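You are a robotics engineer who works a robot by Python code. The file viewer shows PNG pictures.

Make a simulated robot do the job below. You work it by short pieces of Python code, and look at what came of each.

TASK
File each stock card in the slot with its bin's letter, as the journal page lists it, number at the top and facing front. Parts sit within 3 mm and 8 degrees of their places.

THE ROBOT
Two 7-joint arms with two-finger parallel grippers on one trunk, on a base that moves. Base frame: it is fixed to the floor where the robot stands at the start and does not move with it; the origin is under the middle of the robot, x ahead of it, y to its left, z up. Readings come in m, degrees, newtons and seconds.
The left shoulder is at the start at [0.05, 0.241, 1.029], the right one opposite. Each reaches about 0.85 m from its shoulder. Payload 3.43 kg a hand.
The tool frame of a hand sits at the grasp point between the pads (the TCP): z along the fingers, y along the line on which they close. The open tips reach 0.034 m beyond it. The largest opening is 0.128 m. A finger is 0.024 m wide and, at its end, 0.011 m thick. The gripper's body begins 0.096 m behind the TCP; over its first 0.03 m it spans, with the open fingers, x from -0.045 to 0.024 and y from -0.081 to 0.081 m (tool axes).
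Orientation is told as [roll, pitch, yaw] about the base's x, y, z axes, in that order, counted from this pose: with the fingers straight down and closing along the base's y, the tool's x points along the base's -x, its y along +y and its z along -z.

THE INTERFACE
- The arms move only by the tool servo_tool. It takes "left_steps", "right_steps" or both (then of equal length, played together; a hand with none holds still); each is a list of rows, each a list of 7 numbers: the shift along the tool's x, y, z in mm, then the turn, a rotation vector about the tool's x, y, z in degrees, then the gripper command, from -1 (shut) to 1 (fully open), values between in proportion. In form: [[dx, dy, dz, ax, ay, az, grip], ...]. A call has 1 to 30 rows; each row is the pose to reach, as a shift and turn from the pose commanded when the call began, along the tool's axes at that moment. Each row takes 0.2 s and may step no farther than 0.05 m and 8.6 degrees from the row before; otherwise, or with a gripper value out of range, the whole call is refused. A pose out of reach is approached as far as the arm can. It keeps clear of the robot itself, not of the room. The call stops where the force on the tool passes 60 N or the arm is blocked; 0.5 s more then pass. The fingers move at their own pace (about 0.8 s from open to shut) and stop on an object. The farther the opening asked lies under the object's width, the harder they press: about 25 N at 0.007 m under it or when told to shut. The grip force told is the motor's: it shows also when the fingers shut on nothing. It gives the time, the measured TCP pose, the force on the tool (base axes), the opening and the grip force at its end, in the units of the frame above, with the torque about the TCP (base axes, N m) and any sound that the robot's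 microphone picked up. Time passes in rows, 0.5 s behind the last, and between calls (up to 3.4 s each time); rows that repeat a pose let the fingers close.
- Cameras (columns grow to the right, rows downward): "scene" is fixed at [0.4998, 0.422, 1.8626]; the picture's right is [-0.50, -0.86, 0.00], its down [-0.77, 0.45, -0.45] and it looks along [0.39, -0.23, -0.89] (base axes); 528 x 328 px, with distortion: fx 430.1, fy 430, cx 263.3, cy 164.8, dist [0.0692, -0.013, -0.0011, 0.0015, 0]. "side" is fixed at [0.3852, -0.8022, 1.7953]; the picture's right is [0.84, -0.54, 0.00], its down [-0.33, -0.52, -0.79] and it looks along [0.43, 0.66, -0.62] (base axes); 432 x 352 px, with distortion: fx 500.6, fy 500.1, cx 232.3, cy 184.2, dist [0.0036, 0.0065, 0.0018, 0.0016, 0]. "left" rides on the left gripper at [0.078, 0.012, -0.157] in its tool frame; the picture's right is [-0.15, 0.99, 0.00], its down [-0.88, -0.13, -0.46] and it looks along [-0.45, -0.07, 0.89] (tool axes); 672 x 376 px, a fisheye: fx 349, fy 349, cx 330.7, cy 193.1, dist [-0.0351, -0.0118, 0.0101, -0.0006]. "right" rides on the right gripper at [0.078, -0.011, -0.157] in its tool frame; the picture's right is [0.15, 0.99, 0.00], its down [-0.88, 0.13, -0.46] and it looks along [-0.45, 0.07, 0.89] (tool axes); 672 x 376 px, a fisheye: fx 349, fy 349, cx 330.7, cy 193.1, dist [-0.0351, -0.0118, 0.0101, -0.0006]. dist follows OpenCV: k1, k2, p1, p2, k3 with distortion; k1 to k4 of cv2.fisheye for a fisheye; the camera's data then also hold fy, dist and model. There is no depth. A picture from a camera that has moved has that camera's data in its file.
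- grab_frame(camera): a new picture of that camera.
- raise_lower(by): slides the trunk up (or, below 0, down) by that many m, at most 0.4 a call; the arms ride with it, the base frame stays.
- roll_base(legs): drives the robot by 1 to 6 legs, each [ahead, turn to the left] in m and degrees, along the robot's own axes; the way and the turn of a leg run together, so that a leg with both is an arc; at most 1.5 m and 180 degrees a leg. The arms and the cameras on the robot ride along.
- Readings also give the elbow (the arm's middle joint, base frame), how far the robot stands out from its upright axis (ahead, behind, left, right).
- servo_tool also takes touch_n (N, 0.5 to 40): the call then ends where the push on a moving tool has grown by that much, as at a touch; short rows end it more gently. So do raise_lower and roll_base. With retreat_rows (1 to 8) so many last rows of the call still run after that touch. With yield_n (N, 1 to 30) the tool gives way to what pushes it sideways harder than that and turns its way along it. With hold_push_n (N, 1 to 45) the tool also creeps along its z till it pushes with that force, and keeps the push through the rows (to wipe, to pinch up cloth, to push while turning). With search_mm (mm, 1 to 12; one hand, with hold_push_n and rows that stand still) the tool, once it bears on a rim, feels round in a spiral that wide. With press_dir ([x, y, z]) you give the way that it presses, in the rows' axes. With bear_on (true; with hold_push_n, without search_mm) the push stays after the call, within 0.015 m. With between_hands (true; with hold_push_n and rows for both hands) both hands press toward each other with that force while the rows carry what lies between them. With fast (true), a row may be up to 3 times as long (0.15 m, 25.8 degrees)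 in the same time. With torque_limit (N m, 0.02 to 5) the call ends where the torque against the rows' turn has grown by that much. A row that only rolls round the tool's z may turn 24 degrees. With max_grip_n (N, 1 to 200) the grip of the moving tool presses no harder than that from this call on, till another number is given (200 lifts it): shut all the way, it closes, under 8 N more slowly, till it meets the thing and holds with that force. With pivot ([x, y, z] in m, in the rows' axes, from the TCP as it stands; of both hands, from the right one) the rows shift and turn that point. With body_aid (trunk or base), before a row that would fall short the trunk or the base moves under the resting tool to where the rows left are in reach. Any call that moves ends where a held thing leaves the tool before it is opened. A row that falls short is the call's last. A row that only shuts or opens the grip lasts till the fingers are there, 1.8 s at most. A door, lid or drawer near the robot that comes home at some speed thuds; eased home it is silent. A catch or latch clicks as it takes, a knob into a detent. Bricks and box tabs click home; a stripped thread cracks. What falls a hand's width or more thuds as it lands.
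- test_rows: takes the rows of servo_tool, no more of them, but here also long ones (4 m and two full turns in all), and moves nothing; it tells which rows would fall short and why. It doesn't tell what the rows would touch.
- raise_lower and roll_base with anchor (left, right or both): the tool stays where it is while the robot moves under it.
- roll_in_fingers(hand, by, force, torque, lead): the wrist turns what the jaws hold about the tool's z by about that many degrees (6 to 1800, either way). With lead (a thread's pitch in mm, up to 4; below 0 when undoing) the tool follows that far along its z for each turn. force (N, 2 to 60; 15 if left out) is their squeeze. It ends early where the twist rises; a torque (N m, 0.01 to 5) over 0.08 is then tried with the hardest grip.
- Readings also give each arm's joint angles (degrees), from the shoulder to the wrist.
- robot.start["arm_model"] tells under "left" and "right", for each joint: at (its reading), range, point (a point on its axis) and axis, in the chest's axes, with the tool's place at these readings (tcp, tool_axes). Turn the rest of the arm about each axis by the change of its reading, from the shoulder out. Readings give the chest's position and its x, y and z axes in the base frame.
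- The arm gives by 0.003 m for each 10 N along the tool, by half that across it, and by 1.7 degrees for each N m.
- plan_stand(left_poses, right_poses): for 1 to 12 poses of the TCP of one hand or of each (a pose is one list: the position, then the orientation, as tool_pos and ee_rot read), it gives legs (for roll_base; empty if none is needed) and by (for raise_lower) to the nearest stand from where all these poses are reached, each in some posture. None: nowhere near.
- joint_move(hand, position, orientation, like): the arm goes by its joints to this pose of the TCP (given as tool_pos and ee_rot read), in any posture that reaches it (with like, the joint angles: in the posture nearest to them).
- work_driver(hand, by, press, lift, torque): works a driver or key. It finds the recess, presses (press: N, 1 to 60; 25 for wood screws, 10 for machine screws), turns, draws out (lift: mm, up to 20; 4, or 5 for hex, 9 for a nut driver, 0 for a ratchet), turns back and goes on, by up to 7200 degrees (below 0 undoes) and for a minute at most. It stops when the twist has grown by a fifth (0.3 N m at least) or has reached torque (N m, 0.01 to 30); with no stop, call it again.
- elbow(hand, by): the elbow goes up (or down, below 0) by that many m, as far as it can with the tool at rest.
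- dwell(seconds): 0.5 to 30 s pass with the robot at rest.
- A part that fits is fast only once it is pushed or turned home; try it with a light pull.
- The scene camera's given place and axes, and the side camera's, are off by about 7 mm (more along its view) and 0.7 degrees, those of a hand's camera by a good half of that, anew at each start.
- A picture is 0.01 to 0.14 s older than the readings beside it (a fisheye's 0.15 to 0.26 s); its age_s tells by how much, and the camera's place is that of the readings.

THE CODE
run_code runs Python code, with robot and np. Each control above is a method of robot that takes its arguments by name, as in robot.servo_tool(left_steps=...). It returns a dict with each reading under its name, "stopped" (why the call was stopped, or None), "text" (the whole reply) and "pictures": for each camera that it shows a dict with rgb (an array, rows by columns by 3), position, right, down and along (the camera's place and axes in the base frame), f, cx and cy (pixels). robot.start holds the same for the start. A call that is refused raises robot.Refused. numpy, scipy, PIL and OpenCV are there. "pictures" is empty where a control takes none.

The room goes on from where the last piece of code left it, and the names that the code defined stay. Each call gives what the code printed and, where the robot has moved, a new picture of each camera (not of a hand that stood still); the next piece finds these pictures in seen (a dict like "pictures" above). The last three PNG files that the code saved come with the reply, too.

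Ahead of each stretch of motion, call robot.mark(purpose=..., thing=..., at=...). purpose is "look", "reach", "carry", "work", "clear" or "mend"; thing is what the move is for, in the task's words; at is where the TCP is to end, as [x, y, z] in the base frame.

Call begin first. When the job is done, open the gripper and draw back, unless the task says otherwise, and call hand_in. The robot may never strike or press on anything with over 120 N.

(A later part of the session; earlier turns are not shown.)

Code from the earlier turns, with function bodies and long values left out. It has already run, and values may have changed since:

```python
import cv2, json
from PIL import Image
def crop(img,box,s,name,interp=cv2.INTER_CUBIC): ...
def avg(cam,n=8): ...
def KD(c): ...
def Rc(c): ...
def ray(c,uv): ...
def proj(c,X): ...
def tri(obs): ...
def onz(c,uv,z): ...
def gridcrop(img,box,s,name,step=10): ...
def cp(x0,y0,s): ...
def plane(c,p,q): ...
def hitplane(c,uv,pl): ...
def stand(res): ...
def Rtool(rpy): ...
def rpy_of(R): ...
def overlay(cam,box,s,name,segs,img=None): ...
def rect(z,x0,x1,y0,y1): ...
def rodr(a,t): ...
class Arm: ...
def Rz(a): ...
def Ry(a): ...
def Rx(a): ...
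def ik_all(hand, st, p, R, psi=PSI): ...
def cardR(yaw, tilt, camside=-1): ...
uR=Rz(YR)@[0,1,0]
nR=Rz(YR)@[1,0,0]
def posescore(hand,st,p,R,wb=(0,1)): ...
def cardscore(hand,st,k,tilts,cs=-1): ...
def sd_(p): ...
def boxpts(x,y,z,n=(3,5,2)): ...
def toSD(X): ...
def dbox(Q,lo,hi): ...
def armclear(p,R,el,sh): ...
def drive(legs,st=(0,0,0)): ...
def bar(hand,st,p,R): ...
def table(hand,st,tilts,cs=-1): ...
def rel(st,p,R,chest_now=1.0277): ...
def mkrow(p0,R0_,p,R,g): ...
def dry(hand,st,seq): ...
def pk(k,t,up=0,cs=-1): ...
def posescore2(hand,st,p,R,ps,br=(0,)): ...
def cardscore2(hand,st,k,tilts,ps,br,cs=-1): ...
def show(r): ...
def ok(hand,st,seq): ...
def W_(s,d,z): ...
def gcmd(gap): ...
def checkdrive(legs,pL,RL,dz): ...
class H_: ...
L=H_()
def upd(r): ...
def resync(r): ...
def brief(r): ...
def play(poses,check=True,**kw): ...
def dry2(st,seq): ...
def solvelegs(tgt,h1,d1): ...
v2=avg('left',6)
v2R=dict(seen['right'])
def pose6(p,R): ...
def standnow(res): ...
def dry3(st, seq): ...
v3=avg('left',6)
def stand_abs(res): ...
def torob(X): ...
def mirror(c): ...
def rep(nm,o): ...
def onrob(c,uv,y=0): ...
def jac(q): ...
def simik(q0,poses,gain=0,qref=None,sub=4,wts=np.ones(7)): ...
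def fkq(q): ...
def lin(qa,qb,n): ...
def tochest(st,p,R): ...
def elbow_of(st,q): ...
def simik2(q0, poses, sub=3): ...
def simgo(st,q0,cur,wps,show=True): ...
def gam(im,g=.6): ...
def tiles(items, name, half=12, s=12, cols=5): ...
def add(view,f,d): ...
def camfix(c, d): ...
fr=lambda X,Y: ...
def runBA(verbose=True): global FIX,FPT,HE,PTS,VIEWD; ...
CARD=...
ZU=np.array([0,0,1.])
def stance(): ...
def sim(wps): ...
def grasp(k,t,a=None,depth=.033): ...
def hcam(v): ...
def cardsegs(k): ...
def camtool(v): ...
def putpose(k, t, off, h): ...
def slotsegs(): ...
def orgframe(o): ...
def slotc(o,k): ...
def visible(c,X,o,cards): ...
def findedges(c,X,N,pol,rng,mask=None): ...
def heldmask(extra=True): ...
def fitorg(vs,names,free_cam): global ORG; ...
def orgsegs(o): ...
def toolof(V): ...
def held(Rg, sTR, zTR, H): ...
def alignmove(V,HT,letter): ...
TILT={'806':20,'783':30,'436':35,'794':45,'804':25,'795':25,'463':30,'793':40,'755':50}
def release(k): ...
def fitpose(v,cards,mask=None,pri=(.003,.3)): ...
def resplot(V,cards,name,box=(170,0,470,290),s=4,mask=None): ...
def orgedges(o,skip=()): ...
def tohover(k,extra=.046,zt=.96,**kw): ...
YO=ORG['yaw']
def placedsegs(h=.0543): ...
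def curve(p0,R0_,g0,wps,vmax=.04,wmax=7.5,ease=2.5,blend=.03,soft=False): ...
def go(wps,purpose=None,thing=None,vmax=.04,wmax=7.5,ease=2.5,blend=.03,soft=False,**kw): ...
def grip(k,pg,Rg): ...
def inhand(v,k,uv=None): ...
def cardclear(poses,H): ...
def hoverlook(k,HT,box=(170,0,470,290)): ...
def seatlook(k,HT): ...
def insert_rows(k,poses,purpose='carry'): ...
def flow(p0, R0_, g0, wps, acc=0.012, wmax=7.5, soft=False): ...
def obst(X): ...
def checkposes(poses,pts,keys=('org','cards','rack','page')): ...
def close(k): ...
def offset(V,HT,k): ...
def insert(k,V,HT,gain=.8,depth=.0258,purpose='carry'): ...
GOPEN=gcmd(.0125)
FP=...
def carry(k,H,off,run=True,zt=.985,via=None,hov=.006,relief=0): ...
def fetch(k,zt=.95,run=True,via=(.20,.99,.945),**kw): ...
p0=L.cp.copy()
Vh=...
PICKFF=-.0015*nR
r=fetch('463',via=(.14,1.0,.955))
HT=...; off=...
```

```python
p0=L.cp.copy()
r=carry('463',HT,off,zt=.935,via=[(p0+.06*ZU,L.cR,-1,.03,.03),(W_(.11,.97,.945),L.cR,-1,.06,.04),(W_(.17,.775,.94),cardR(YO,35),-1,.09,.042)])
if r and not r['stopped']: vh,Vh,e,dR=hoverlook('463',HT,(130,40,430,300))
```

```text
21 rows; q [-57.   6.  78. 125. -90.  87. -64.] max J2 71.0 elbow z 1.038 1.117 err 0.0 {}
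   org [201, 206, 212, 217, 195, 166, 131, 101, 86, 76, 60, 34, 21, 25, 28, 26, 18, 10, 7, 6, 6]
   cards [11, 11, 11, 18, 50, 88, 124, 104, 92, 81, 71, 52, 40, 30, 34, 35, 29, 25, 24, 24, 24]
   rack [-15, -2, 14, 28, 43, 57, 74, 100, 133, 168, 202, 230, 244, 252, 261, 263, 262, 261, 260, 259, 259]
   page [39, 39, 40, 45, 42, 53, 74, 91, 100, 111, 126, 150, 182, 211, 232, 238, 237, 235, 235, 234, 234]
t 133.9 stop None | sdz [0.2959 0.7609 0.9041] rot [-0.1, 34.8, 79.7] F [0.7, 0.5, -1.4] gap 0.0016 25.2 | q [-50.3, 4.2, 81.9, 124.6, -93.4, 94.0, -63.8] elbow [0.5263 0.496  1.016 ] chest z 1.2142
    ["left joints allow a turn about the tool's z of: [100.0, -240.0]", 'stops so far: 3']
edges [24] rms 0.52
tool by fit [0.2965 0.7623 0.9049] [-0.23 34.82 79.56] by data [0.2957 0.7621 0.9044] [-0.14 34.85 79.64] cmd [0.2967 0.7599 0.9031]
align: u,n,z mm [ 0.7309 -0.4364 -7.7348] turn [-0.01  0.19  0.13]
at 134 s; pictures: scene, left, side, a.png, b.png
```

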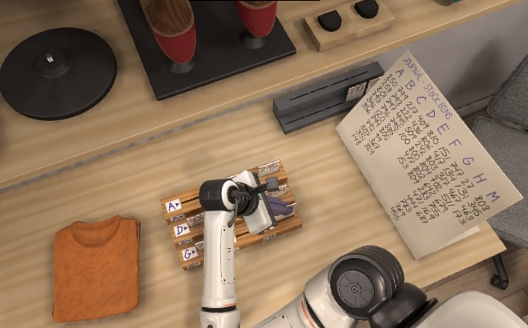

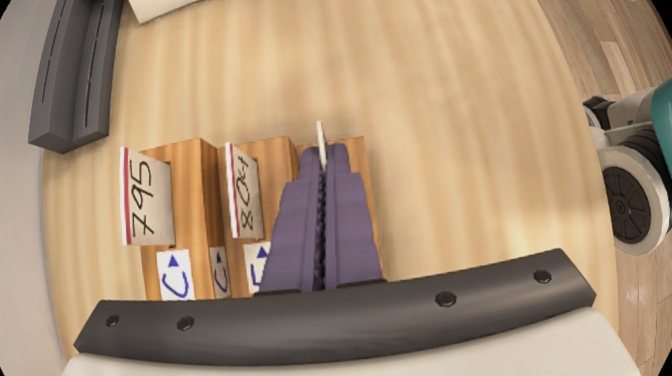

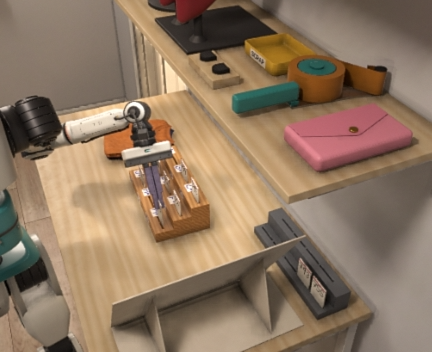

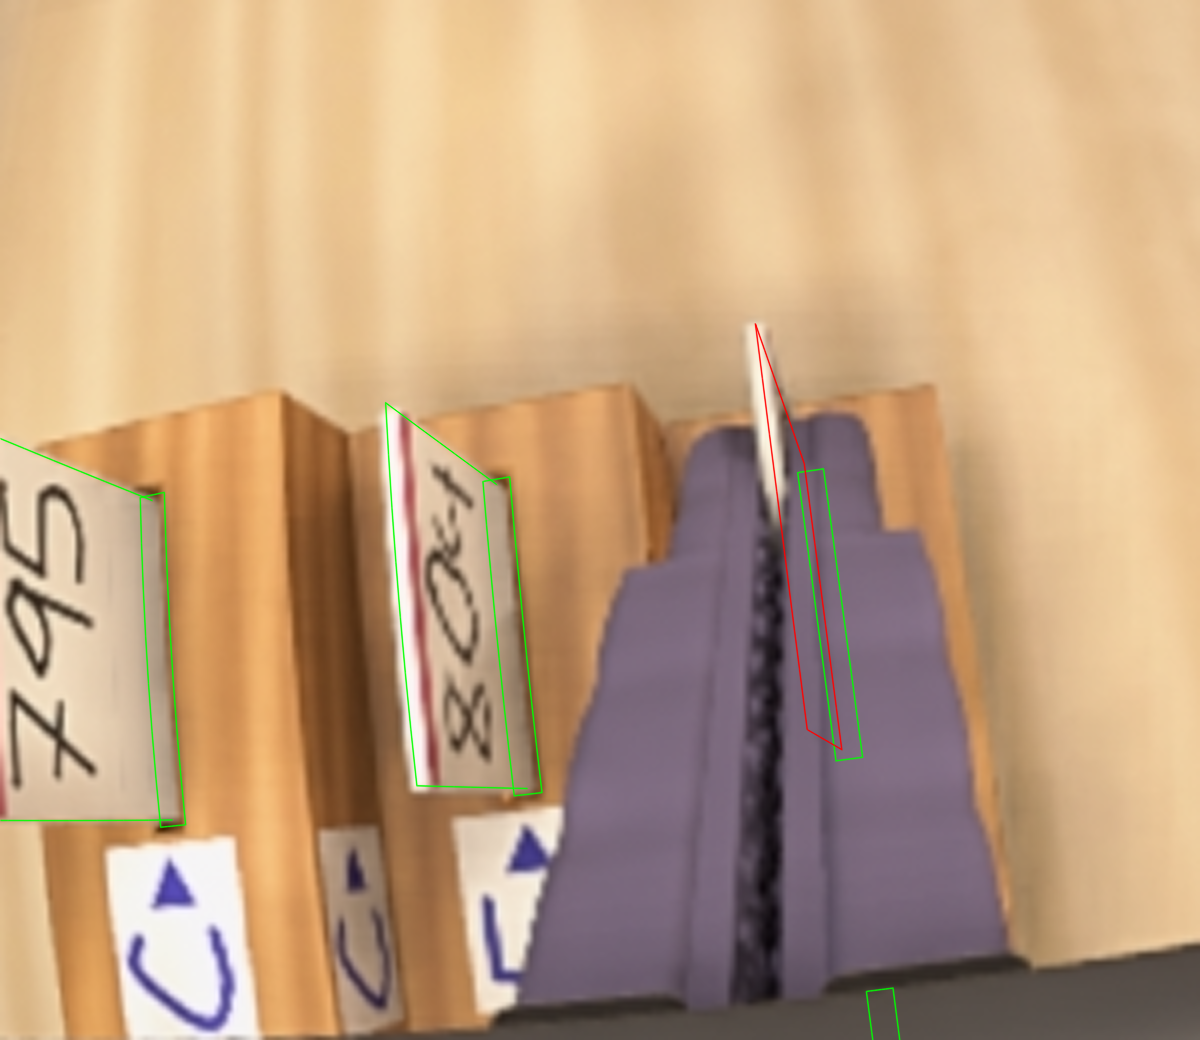

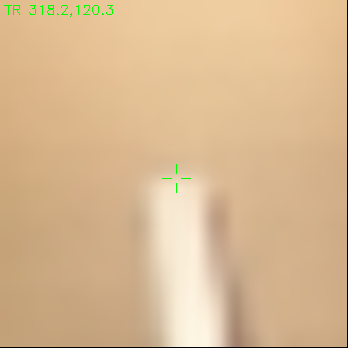

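```python
r=insert('463',Vh,HT,gain=.55); vs,Vs,e2=seatlook('463',HT)
```

```text
offset u,n,z [ 0.6652 -0.6873 -7.7268]
t 136.6 stop None | sdz [0.297  0.7614 0.8708] rot [-0.1, 35.0, 79.8] F [0.7, -0.3, 0.0] gap 0.0016 25.3 | q [-48.9, 2.4, 77.8, 121.5, -97.3, 91.3, -68.2] elbow [0.5196 0.4859 1.0097] chest z 1.2142
    ["left joints allow a turn about the tool's z of: [100.0, -240.0]", 'stops so far: 3']
went down 0.033299999999999996 of 0.0335267695000256
edges [25] rms 0.51
align: u,n,z mm [-0.1406  0.0388 24.9725] turn [-0.1   0.05  0.16]
at 137 s; pictures: scene, left, side, b.png
```

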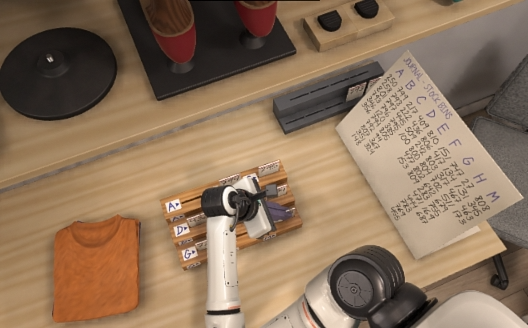

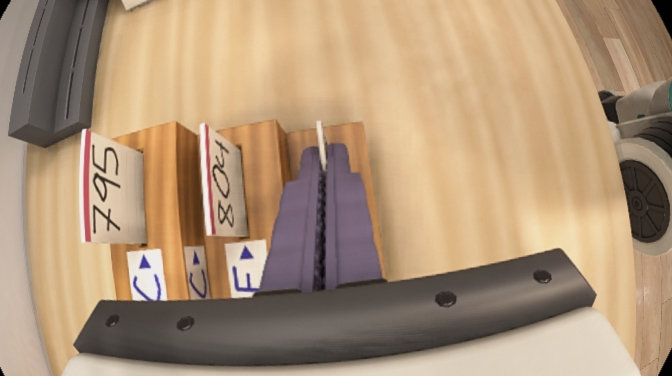

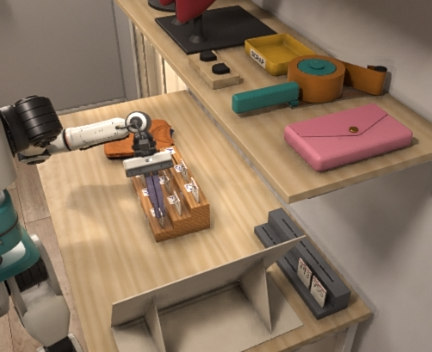

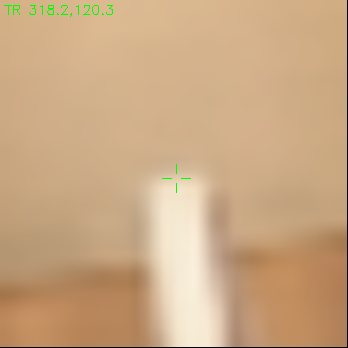

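```python
def rectify(c,k,S_=14):
    cen=W_(*CARD[k]); xs=np.arange(-32,32,1/S_*3)/1000; zs=np.arange(-4,45,1/S_*3)/1000; XX,ZZ=np.meshgrid(xs,zs)
    uv=proj(c,cen-XX.reshape(-1,1)*uR-ZZ.reshape(-1,1)*ZU).reshape(*XX.shape,2).astype(np.float32)
    return cv2.remap(c['rgb'],uv[...,0],uv[...,1],cv2.INTER_LANCZOS4)
s_=camfix(avg('scene',10),FIX['scene']); d_=camfix(avg('side',10),FIX['side'])
Image.fromarray(np.vstack([np.hstack([gam(rectify(c,k),.8) for c in (s_,d_,hcam(v2),hcam(v2R) if False else hcam(v3))]) for k in ('793','755')])).save('a.png')
def fetch(k,zt=.95,run=True,vias=((.20,.99,.945),),**kw):
    pg,Rg,off=grasp(k,TILT[k],**kw); pg=pg+PICKFF; p0=L.cp.copy(); zt=max(zt,p0[2]+.055); ph=pg+.058*ZU
    wps=[(p0+.04*ZU,L.cR,GOPEN,.005,.025),(np.array([p0[0],p0[1],zt]),L.cR,GOPEN,.04,.035)]+[(W_(*v),Rg,GOPEN,.08,.042) for v in vias]+[
         (ph+.015*uR,Rg,GOPEN,.02,.03),(pg+.038*ZU,Rg,GOPEN,.01,.016),(pg,Rg,GOPEN,0,.014)]
    poses=flow(L.cp,L.cR,GOPEN,wps); good=checkposes(poses,FP)
    if run and good:
        robot.mark(purpose='reach',thing=f'stock card {k}',at=[float(v) for v in pg]); r=play(poses)
        return r
    print('not run')
r=release('463')
for t in (40,45):
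    TILT['793']=t; fetch('793',zt=.945,vias=((.18,.80,.945),(.08,1.02,.945)),run=False)
```

```text
t 137.4 stop None | sdz [0.2969 0.7614 0.8709] rot [-0.1, 35.0, 79.8] F [1.1, -0.1, -0.4] gap 0.0129 0.1 | q [-48.9, 2.4, 77.8, 121.5, -97.3, 91.3, -68.2] elbow [0.5196 0.4859 1.0097] chest z 1.2142
    ["left joints allow a turn about the tool's z of: [100.0, -240.0]", 'stops so far: 3']
22 rows; q [ 20.  57.   8.  48. -99.  65. -59.] max J2 63.0 elbow z 1.002 1.083 err 0.0 {'cards': (0.04, 'hand')}
   org [12, 19, 41, 65, 60, 64, 82, 98, 111, 124, 142, 167, 189, 209, 226, 242, 252, 256, 254, 250, 248, 247]
   cards [12, 12, 19, 32, 29, 52, 57, 74, 87, 102, 129, 109, 88, 68, 46, 32, 26, 18, 15, 15, 15, 15]
   rack [253, 257, 264, 266, 245, 222, 198, 171, 145, 121, 93, 74, 65, 58, 52, 47, 41, 29, 17, 7, 7, 7]
   page [250, 256, 265, 266, 236, 204, 178, 158, 142, 128, 113, 94, 77, 59, 42, 38, 33, 27, 26, 26, 26, 26]
not run
22 rows; q [ 16.  54.  16.  48. -98.  65. -64.] max J2 59.0 elbow z 0.992 1.064 err 0.0 {'cards': (0.04, 'hand')}
   org [12, 19, 41, 65, 60, 66, 82, 97, 110, 121, 139, 162, 183, 201, 218, 234, 244, 248, 246, 243, 240, 239]
   cards [12, 12, 19, 32, 30, 52, 55, 69, 81, 96, 122, 110, 89, 69, 45, 32, 26, 18, 15, 15, 15, 15]
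   rack [253, 257, 264, 267, 245, 223, 199, 172, 146, 122, 94, 75, 66, 59, 53, 48, 41, 29, 17, 7, 7, 7]
   page [250, 256, 265, 266, 236, 204, 178, 158, 143, 128, 113, 95, 78, 60, 43, 38, 34, 27, 26, 26, 27, 26]
not run
at 137 s; pictures: scene, left, side, a.png
```

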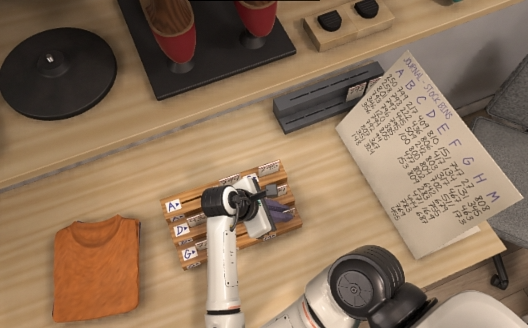

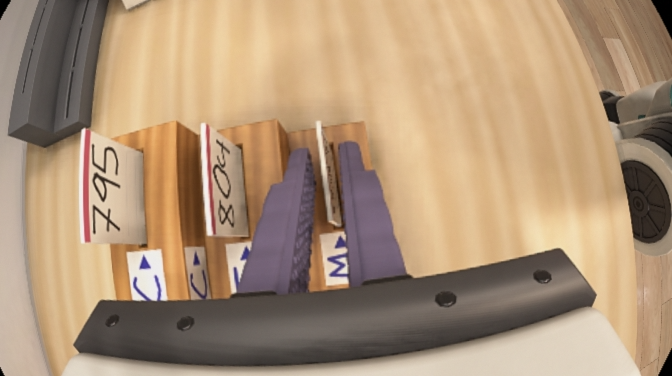

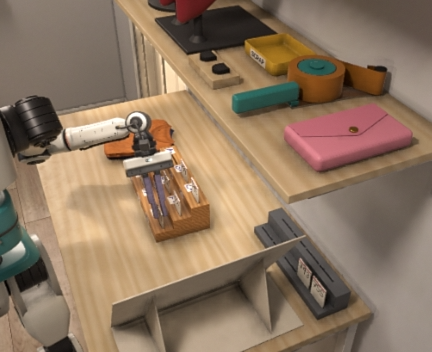

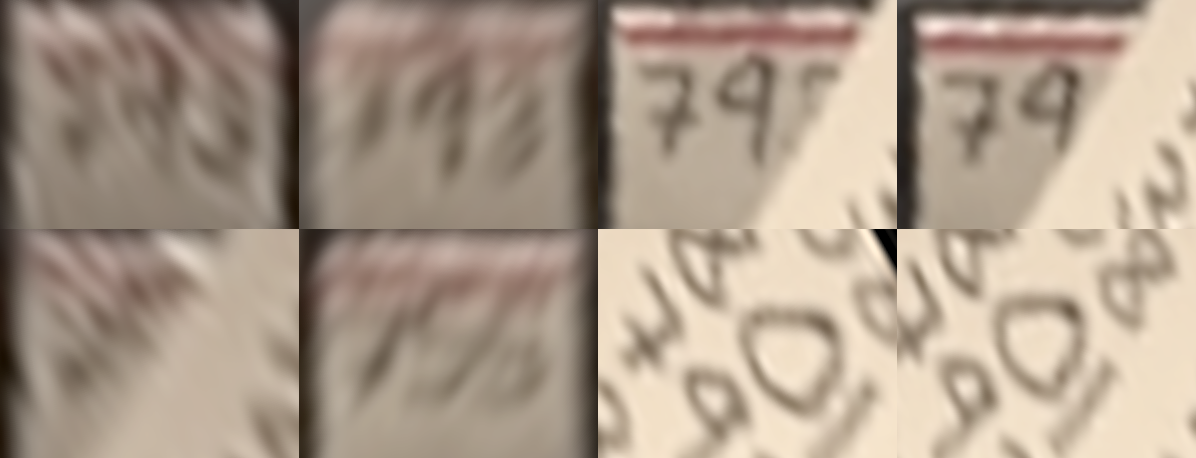

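```python
TILT['793']=40
r=fetch('793',zt=.945,vias=((.18,.80,.945),(.08,1.02,.945)))
if r and not r['stopped']: vg,HT,off=close('793')
```

```text
22 rows; q [ 20.  57.   8.  48. -99.  65. -59.] max J2 63.0 elbow z 1.002 1.083 err 0.0 {'cards': (0.04, 'hand')}
   org [12, 19, 41, 65, 60, 64, 82, 98, 111, 124, 142, 167, 189, 209, 226, 242, 252, 256, 254, 250, 248, 247]
   cards [12, 12, 19, 32, 29, 52, 57, 74, 87, 102, 129, 109, 88, 68, 46, 32, 26, 18, 15, 15, 15, 15]
   rack [253, 257, 264, 266, 245, 222, 198, 171, 145, 121, 93, 74, 65, 58, 52, 47, 41, 29, 17, 7, 7, 7]
   page [250, 256, 265, 266, 236, 204, 178, 158, 142, 128, 113, 94, 77, 59, 42, 38, 33, 27, 26, 26, 26, 26]
t 142.1 stop None | sdz [-0.0491  1.021   0.8649] rot [-0.4, 39.8, 82.5] F [0.0, 1.2, 0.4] gap 0.0129 0.0 | q [18.4, 57.8, 7.0, 48.6, -97.5, 64.6, -58.8] elbow [0.2797 0.7807 1.0649] chest z 1.2147
    ["left joints allow a turn about the tool's z of: [110.0, -230.0]", 'stops so far: 3']
t 142.9 stop None | sdz [-0.049   1.021   0.8648] rot [-0.4, 39.8, 82.5] F [0.5, 0.0, -0.5] gap 0.0022 25.1 | q [18.3, 57.8, 7.0, 48.7, -97.5, 64.6, -58.8] elbow [0.2797 0.7807 1.0649] chest z 1.2147
    ["left joints allow a turn about the tool's z of: [110.0, -230.0]", 'stops so far: 3']
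by data [-0.05    1.0231  0.8656] [-0.29 39.92 82.51] cmd [-0.0496  1.0213  0.8639] [ 0.  40.  82.8]
corner px [318.1 117.4] model [318.1 117.3] contrast 88.0
TR from tool: s,d,z -0.0406 -0.0001 -0.0025 centre -0.013599999999999998
at 143 s; pictures: scene, left, side, a.png
```

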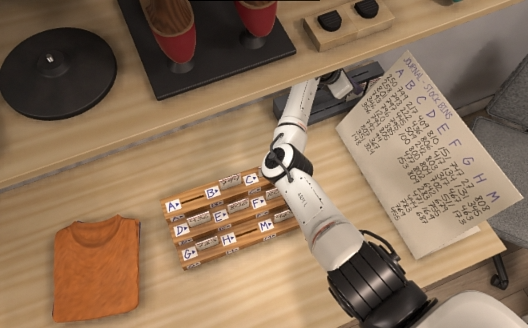

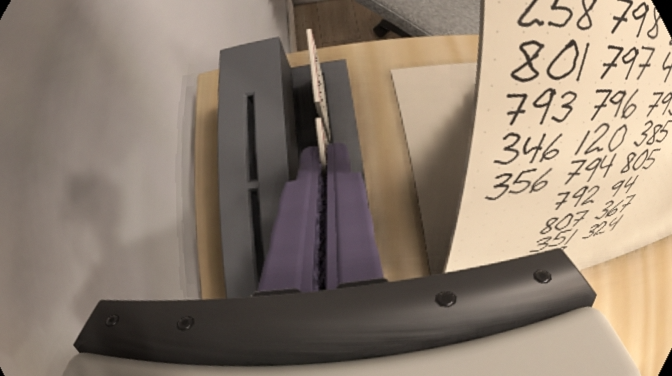

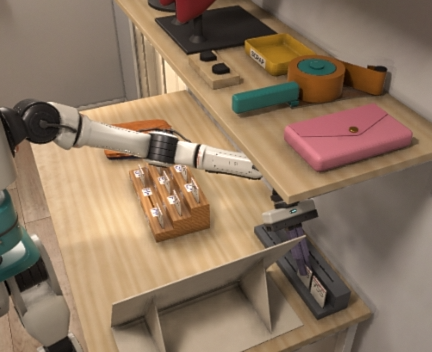

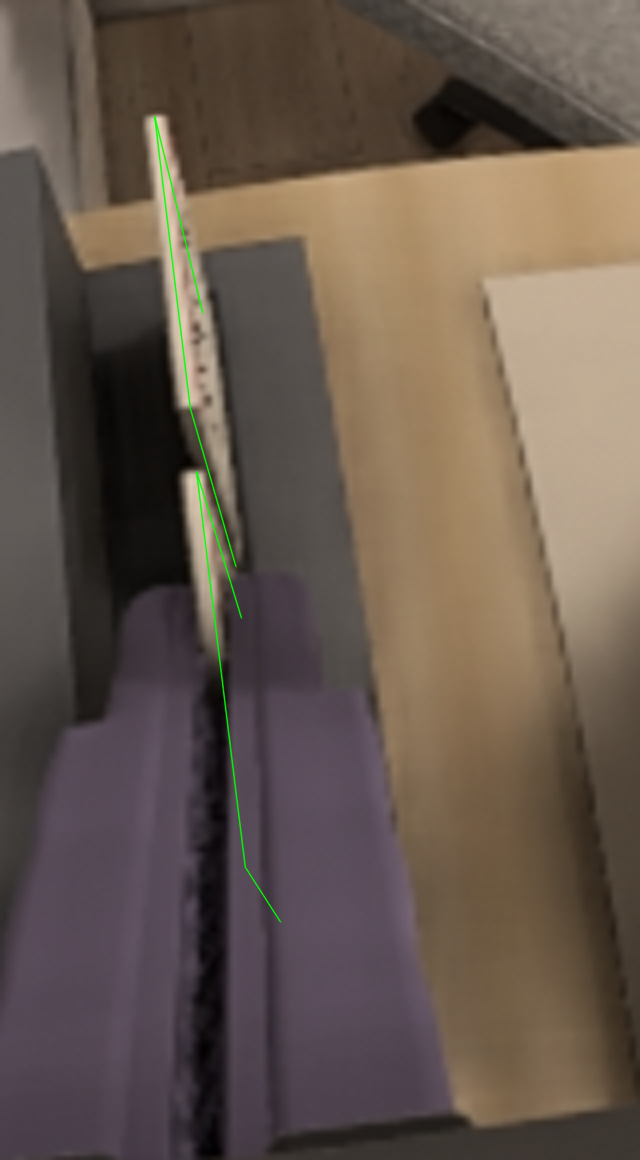

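```python
p0=L.cp.copy(); PUTFF=-.002*nR-.001*uR
r=carry('793',HT,off,zt=.982,via=[(p0+.06*ZU,L.cR,-1,.03,.03),(W_(.10,1.0,.965),L.cR,-1,.08,.04),(W_(.43,.935,.982),cardR(YO,40),-1,.06,.042)])
if r and not r['stopped']: vh,Vh,e,dR=hoverlook('793',HT,(220,20,520,290))
```

```text
24 rows; q [-58.  27. 105.  69. -87. 113. -95.] max J2 65.0 elbow z 1.053 1.09 err 0.0 {}
   org [248, 252, 257, 257, 234, 211, 187, 154, 121, 94, 80, 71, 62, 53, 45, 34, 29, 30, 27, 18, 10, 7, 6, 6]
   cards [10, 10, 10, 21, 55, 93, 132, 154, 128, 102, 86, 77, 68, 59, 48, 38, 29, 32, 43, 44, 44, 44, 43, 43]
   rack [-14, 0, 17, 26, 32, 42, 51, 60, 69, 78, 89, 114, 147, 182, 219, 258, 289, 312, 326, 324, 322, 321, 321, 321]
   page [26, 26, 26, 31, 35, 46, 62, 91, 125, 160, 196, 232, 270, 308, 347, 384, 411, 430, 441, 439, 437, 437, 436, 436]
t 147.8 stop None | sdz [0.4926 0.8804 0.9648] rot [-0.2, 39.9, 79.4] F [0.8, 0.2, -1.0] gap 0.0022 24.8 | q [-58.7, 27.1, 104.9, 69.2, -86.3, 113.2, -94.9] elbow [0.5491 0.6082 1.0837] chest z 1.2151
    ["left joints allow a turn about the tool's z of: [70.0, -260.0]", 'stops so far: 3']
edges [159] rms 0.75
tool by fit [0.4938 0.8812 0.9647] [-0.14 39.88 79.4 ] by data [0.4923 0.8813 0.9642] [-0.26 39.99 79.3 ] cmd [0.4934 0.8786 0.9614]
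align: u,n,z mm [ 0.6072 -0.6304 -9.2618] turn [-0.02  0.12  0.33]
at 148 s; pictures: scene, left, side, a.png, b.png
```

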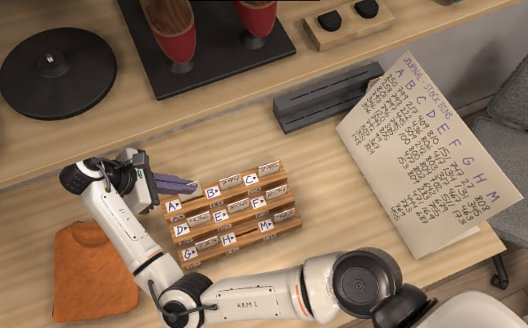

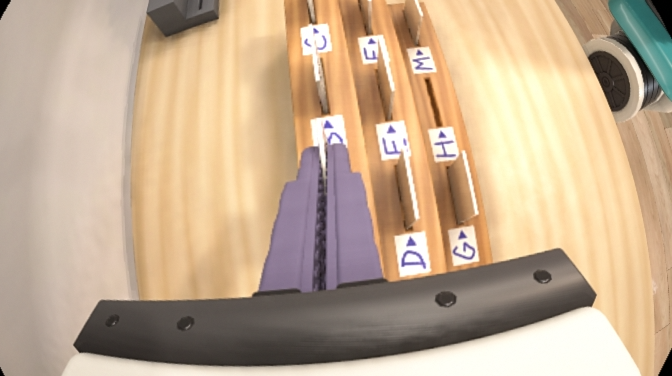

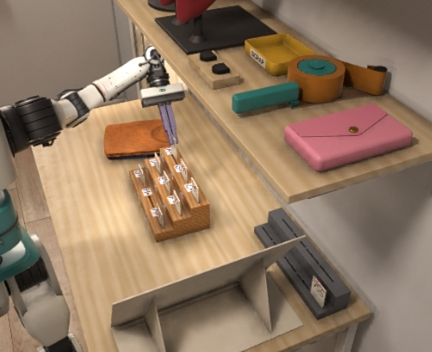

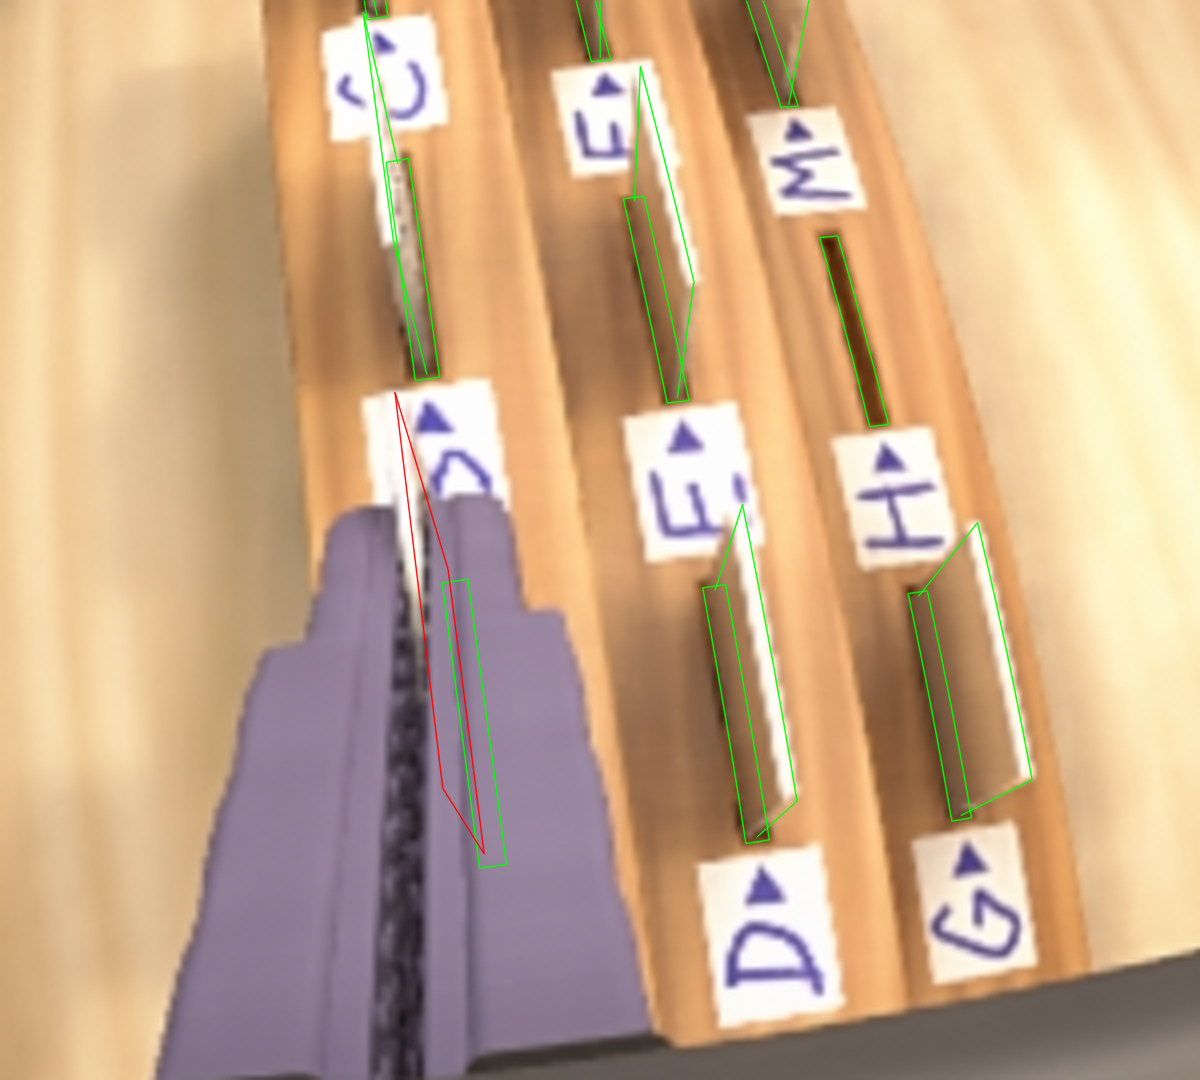

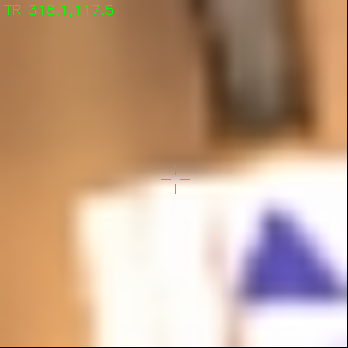

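```python
r=insert('793',Vh,HT,gain=.9); vs,Vs,e2=seatlook('793',HT)
# clearances of the last grasp, for several leans
dense=np.vstack([boxpts((-.024,.024),(-.069,.069),(-.14,-.096),(7,24,5)),boxpts((-.047,-.02),(-.025,.025),(-.165,-.096),(2,3,4)),boxpts((.06,.115),(-.02,.04),(-.195,-.15),(3,4,3))])
for t in (45,50,55):
    for a,dep in ((None,.033),(.022,.030),(.026,.028)):
        pg,Rg,o_=grasp('755',t,a=a,depth=dep); ph,Rh=putpose('755',t,o_,-.026)
        tips=np.array([[.012,0,.034],[-.012,0,.034]])@Rg.T+pg-W_(*CARD['755'])
        print(t,o_.round(4),'page',[obst(pg+z*ZU+dense@Rg.T)['page'].min().round(4) for z in (0,.03,.06)],'rack',obst(pg+dense@Rg.T)['rack'].min().round(3),'at put: cards',obst(ph+dense@Rh.T)['cards'].min().round(4),obst(ph+FP@Rh.T)['cards'].min().round(4),'tips s,z',(tips@uR).round(3),tips[:,2].round(3),'D',round(ik_all('left',stance(),pg,Rg,np.array([0.]))['D'],3))
```

```text
offset u,n,z [ 0.5526 -0.7121 -9.2529]
t 150.5 stop None | sdz [0.4941 0.8777 0.9292] rot [-0.2, 39.9, 79.4] F [-0.4, -1.1, 0.2] gap 0.0022 25.0 | q [-56.6, 26.1, 101.2, 67.0, -88.3, 110.2, -98.9] elbow [0.5461 0.6081 1.0723] chest z 1.2151
    ["left joints allow a turn about the tool's z of: [70.0, -270.0]", 'stops so far: 3']
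went down 0.035599999999999965 of 0.035052915032956
edges [162] rms 0.77
align: u,n,z mm [-0.3502  0.3128 25.037 ] turn [-0.03  0.19  0.35]
45 [ 0.0155 -0.0005] page [np.float64(0.0072), np.float64(0.0224), np.float64(0.0375)] rack 0.053 at put: cards 0.0194 0.0211 tips s,z [-0.017 -0.   ] [-0.016 -0.033] D 0.597
45 [0.022  0.0025] page [np.float64(0.0143), np.float64(0.0295), np.float64(0.0446)] rack 0.056 at put: cards 0.0224 0.0211 tips s,z [-0.011  0.006] [-0.013 -0.03 ] D 0.593
45 [0.026  0.0045] page [np.float64(0.0188), np.float64(0.0339), np.float64(0.0491)] rack 0.058 at put: cards 0.0244 0.0211 tips s,z [-0.007  0.01 ] [-0.011 -0.028] D 0.591
50 [ 0.0167 -0.002 ] page [np.float64(0.0113), np.float64(0.0265), np.float64(0.0416)] rack 0.043 at put: cards 0.0104 0.0211 tips s,z [-0.017 -0.002] [-0.015 -0.033] D 0.596
50 [0.022 0.001] page [np.float64(0.0174), np.float64(0.0325), np.float64(0.0477)] rack 0.046 at put: cards 0.0134 0.0211 tips s,z [-0.012  0.004] [-0.012 -0.03 ] D 0.593
50 [0.026 0.003] page [np.float64(0.0218), np.float64(0.037), np.float64(0.0522)] rack 0.048 at put: cards 0.0154 0.0211 tips s,z [-0.008  0.008] [-0.01  -0.028] D 0.591
55 [ 0.0176 -0.0037] page [np.float64(0.0143), np.float64(0.0295), np.float64(0.0446)] rack 0.032 at put: cards 0.0007 0.0211 tips s,z [-0.017 -0.003] [-0.013 -0.033] D 0.598
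55 [ 0.022  -0.0007] page [np.float64(0.0196), np.float64(0.0348), np.float64(0.05)] rack 0.035 at put: cards 0.0037 0.0211 tips s,z [-0.013  0.001] [-0.01 -0.03] D 0.595
55 [0.026  0.0013] page [np.float64(0.0241), np.float64(0.0392), np.float64(0.0544)] rack 0.037 at put: cards 0.0057 0.0211 tips s,z [-0.009  0.005] [-0.008 -0.028] D 0.593
at 151 s; pictures: scene, left, side, b.png
```

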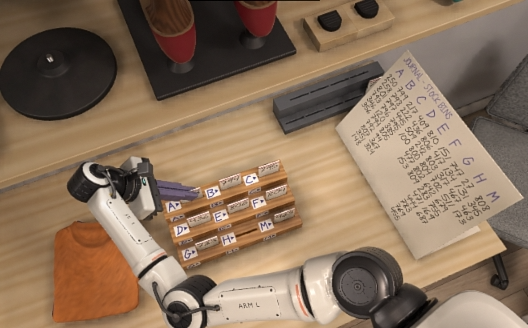

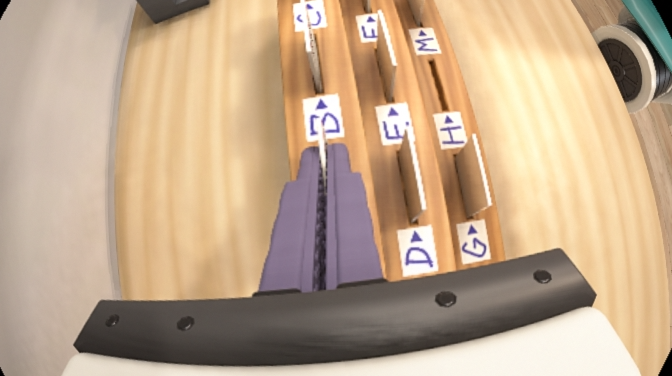

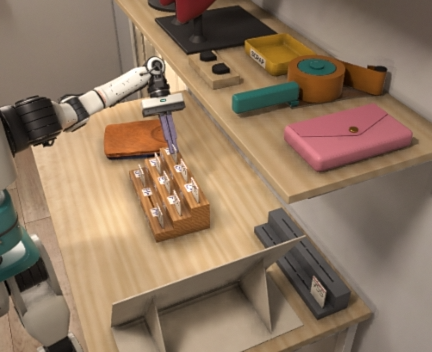

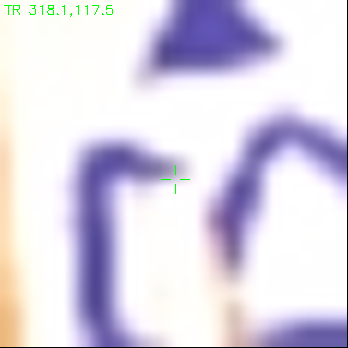

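```python
overlay(hcam(vg),(380,0,672,300),3,'a.png',[([PTS['pageBR'],PTS['pageBL'],PTS['pageTL']],(0,255,0))])
TILT['755']=46
r=release('793')
fetch('755',zt=.975,vias=((.42,.94,.975),(.08,1.02,.945)),run=False,a=.025,depth=.029)
```

```text
t 151.3 stop None | sdz [0.4941 0.8777 0.9292] rot [-0.2, 39.9, 79.4] F [0.4, -0.8, 1.2] gap 0.0122 0.0 | q [-56.6, 26.1, 101.2, 67.0, -88.3, 110.2, -98.9] elbow [0.5455 0.6044 1.0689] chest z 1.2151
    ["left joints allow a turn about the tool's z of: [70.0, -270.0]", 'stops so far: 3']
26 rows; q [ 32.  52.   4.  38. -99.  62. -66.] max J2 61.0 elbow z 1.045 1.086 err 0.0 {'page': (0.018, 'hand')}
   org [25, 42, 66, 73, 71, 71, 73, 76, 81, 87, 103, 120, 144, 166, 183, 200, 218, 238, 259, 279, 290, 295, 295, 291, 289, 289]
   cards [12, 12, 17, 18, 33, 45, 59, 68, 75, 84, 97, 117, 138, 158, 148, 122, 97, 74, 51, 36, 29, 20, 15, 15, 15, 15]
   rack [333, 339, 349, 324, 287, 250, 213, 178, 147, 116, 92, 82, 76, 71, 67, 64, 60, 57, 53, 50, 44, 33, 20, 9, 7, 7]
   page [454, 459, 468, 449, 420, 386, 351, 316, 280, 245, 209, 174, 140, 109, 85, 63, 45, 38, 30, 26, 26, 26, 26, 26, 26, 26]
not run
at 151 s; pictures: scene, left, side, a.png
```

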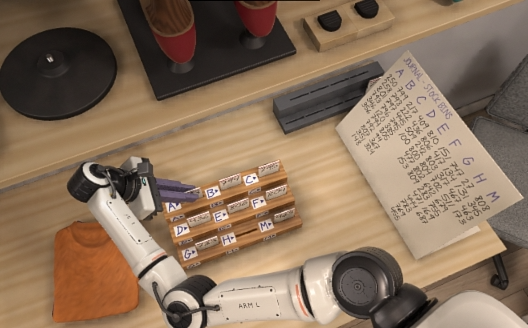

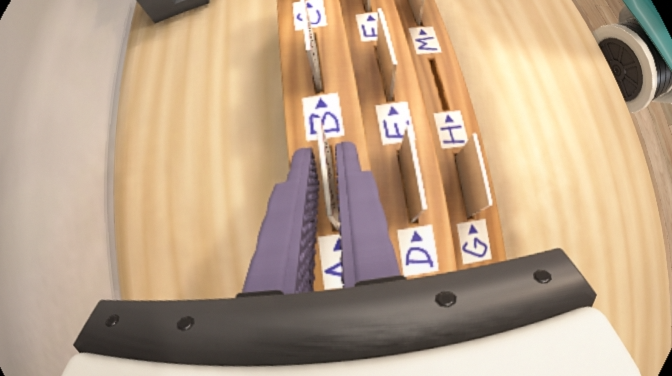

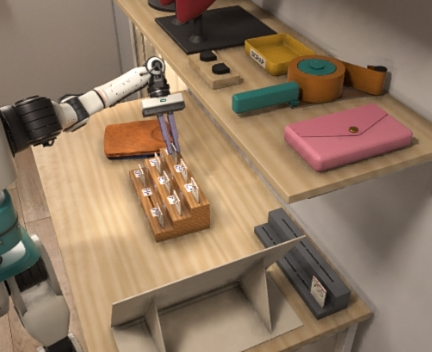

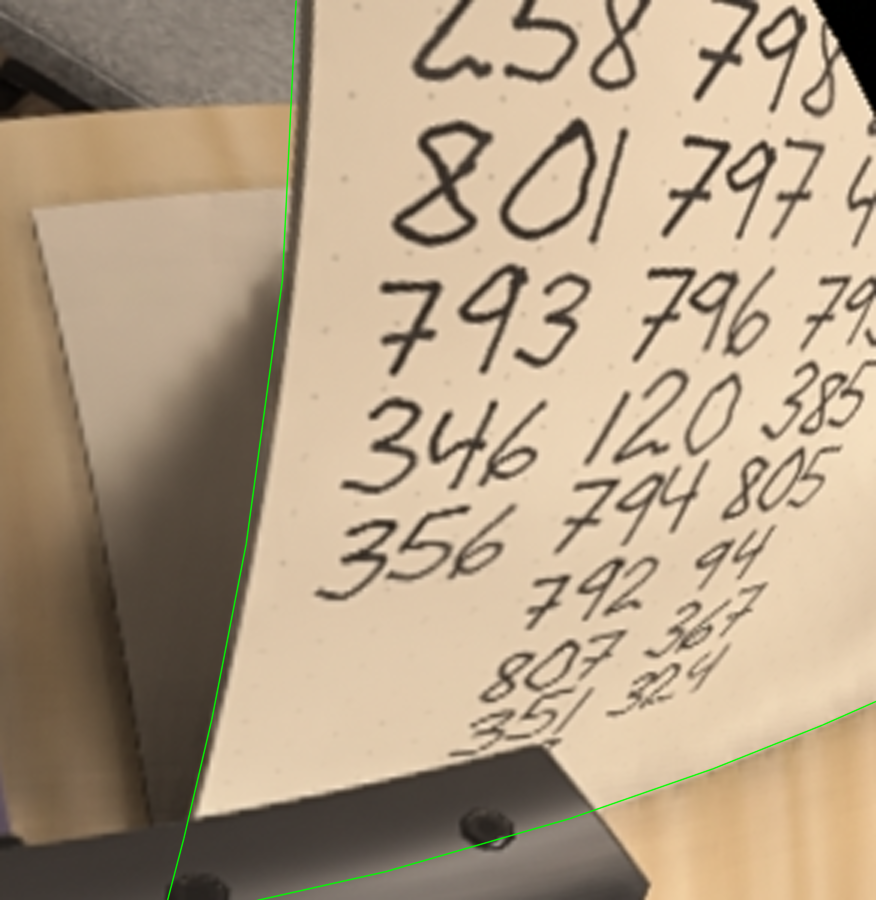

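```python
r=fetch('755',zt=.975,vias=((.42,.94,.975),(.08,1.02,.945)),a=.025,depth=.029)
if r and not r['stopped']: vg,HT,off=close('755')
```

```text
26 rows; q [ 32.  52.   4.  38. -99.  62. -66.] max J2 61.0 elbow z 1.045 1.086 err 0.0 {'page': (0.018, 'hand')}
   org [25, 42, 66, 73, 71, 71, 73, 76, 81, 87, 103, 120, 144, 166, 183, 200, 218, 238, 259, 279, 290, 295, 295, 291, 289, 289]
   cards [12, 12, 17, 18, 33, 45, 59, 68, 75, 84, 97, 117, 138, 158, 148, 122, 97, 74, 51, 36, 29, 20, 15, 15, 15, 15]
   rack [333, 339, 349, 324, 287, 250, 213, 178, 147, 116, 92, 82, 76, 71, 67, 64, 60, 57, 53, 50, 44, 33, 20, 9, 7, 7]
   page [454, 459, 468, 449, 420, 386, 351, 316, 280, 245, 209, 174, 140, 109, 85, 63, 45, 38, 30, 26, 26, 26, 26, 26, 26, 26]
t 156.8 stop None | sdz [-0.1024  1.0196  0.8679] rot [-0.1, 45.9, 82.3] F [-1.1, 0.1, -0.1] gap 0.0122 0.1 | q [30.6, 53.1, 2.3, 38.8, -97.1, 61.5, -65.3] elbow [0.2373 0.7724 1.0659] chest z 1.2156
    ["left joints allow a turn about the tool's z of: [100.0, -240.0]", 'stops so far: 3']
t 157.4 stop None | sdz [-0.1021  1.0201  0.8685] rot [-0.1, 46.0, 82.5] F [0.5, 0.7, -0.2] gap 0.002 25.1 | q [31.1, 53.2, 2.2, 38.1, -97.1, 61.6, -65.7] elbow [0.2386 0.7749 1.0696] chest z 1.2156
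    ["left joints allow a turn about the tool's z of: [100.0, -240.0]", 'stops so far: 3']
by data [-0.1011  1.0223  0.868 ] [-0.21 45.92 82.34] cmd [-0.1025  1.0211  0.8664] [ 0.  46.  82.8]
corner px [317.8 105.8] model [317.6 104.7] contrast 54.0
TR from tool: s,d,z -0.0526 -0.0003 -0.0049 centre -0.0256
at 157 s; pictures: scene, left, side, a.png
```

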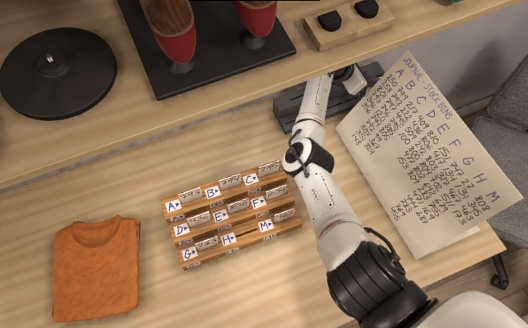

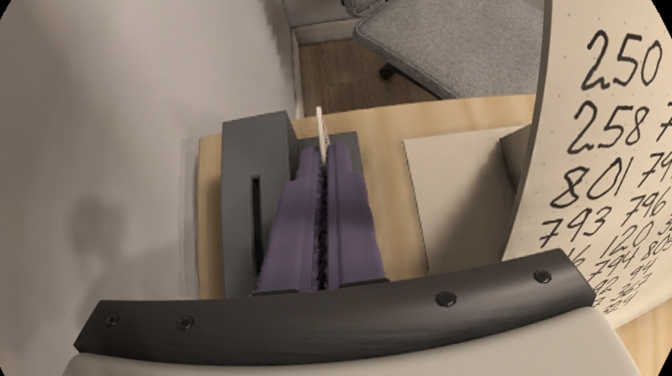

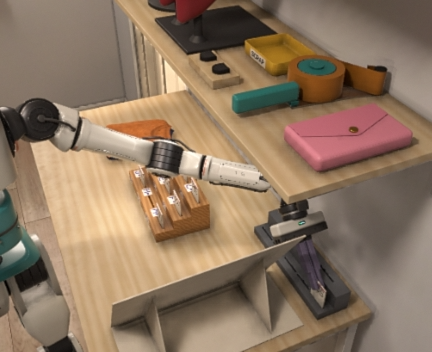

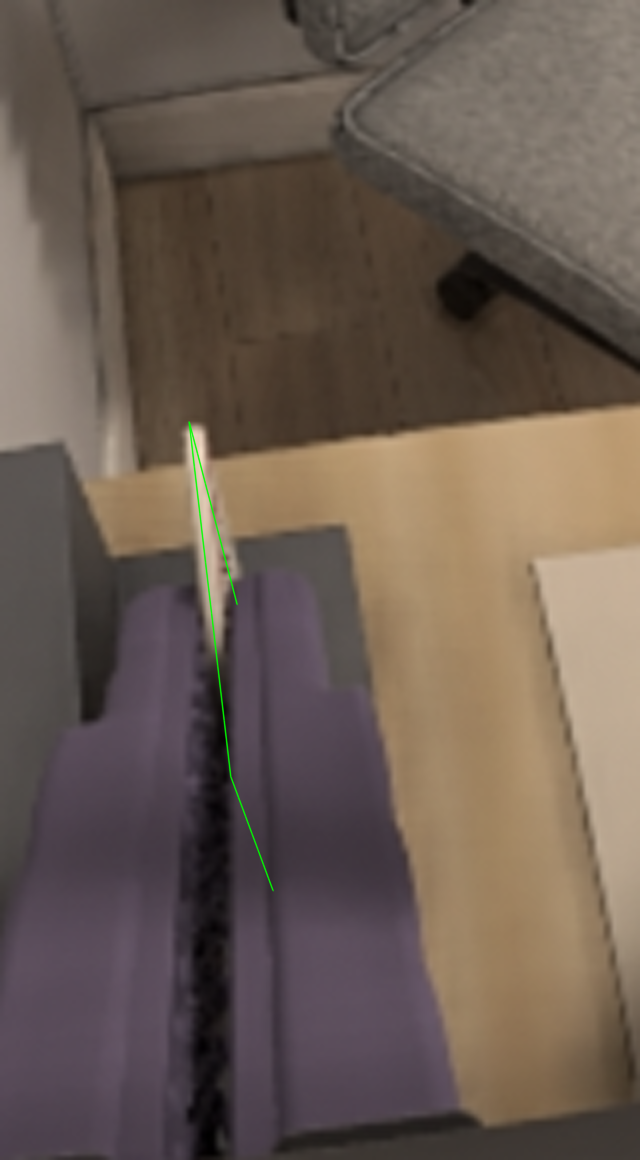

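```python
p0=L.cp.copy(); PUTFF=-.0022*nR-.0007*uR
r=carry('755',HT,off,zt=.97,via=[(p0+.06*ZU,L.cR,-1,.03,.03),(W_(.12,.985,.96),L.cR,-1,.08,.04),(W_(.20,.765,.972),cardR(YO,46),-1,.09,.042)])
if r and not r['stopped']: vh,Vh,e,dR=hoverlook('755',HT,(130,20,430,290))
```

```text
27 rows; q [-54.   2.  92. 100. -78. 101. -89.] max J2 62.0 elbow z 1.016 1.079 err 0.0 {'page': (0.021, 'hand'), 'cards': (0.046, 'hand')}
   org [289, 292, 296, 295, 268, 238, 210, 187, 162, 134, 101, 82, 71, 60, 50, 47, 49, 50, 51, 45, 32, 27, 18, 10, 7, 6, 6]
   cards [307, 307, 308, 302, 272, 238, 206, 176, 147, 119, 94, 83, 75, 66, 46, 20, 18, 18, 19, 39, 37, 35, 31, 28, 27, 27, 27]
   rack [-14, -1, 15, 26, 32, 39, 46, 55, 69, 86, 109, 140, 174, 207, 235, 253, 265, 279, 297, 311, 311, 308, 307, 307, 306, 306, 306]
   page [26, 27, 26, 25, 21, 25, 37, 35, 54, 80, 101, 115, 128, 145, 171, 203, 239, 276, 312, 339, 340, 336, 335, 334, 334, 334, 334]
t 162.9 stop None | sdz [0.4118 0.7657 0.906 ] rot [-0.1, 45.8, 79.7] F [-0.1, -0.1, 0.1] gap 0.002 24.9 | q [-52.5, 1.9, 93.8, 100.3, -79.6, 103.3, -88.4] elbow [0.5332 0.4844 1.0298] chest z 1.2145
    ["left joints allow a turn about the tool's z of: [80.0, -260.0]", 'stops so far: 3']
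edges [76] rms 0.63
tool by fit [0.413  0.768  0.9079] [-0.05 45.77 79.77] by data [0.412  0.7685 0.9059] [-0.16 45.82 79.69] cmd [0.4113 0.7657 0.9038]
align: u,n,z mm [ -0.9845  -0.06   -10.0296] turn [-0.14  0.06  0.02]
at 163 s; pictures: scene, left, side, a.png, b.png
```

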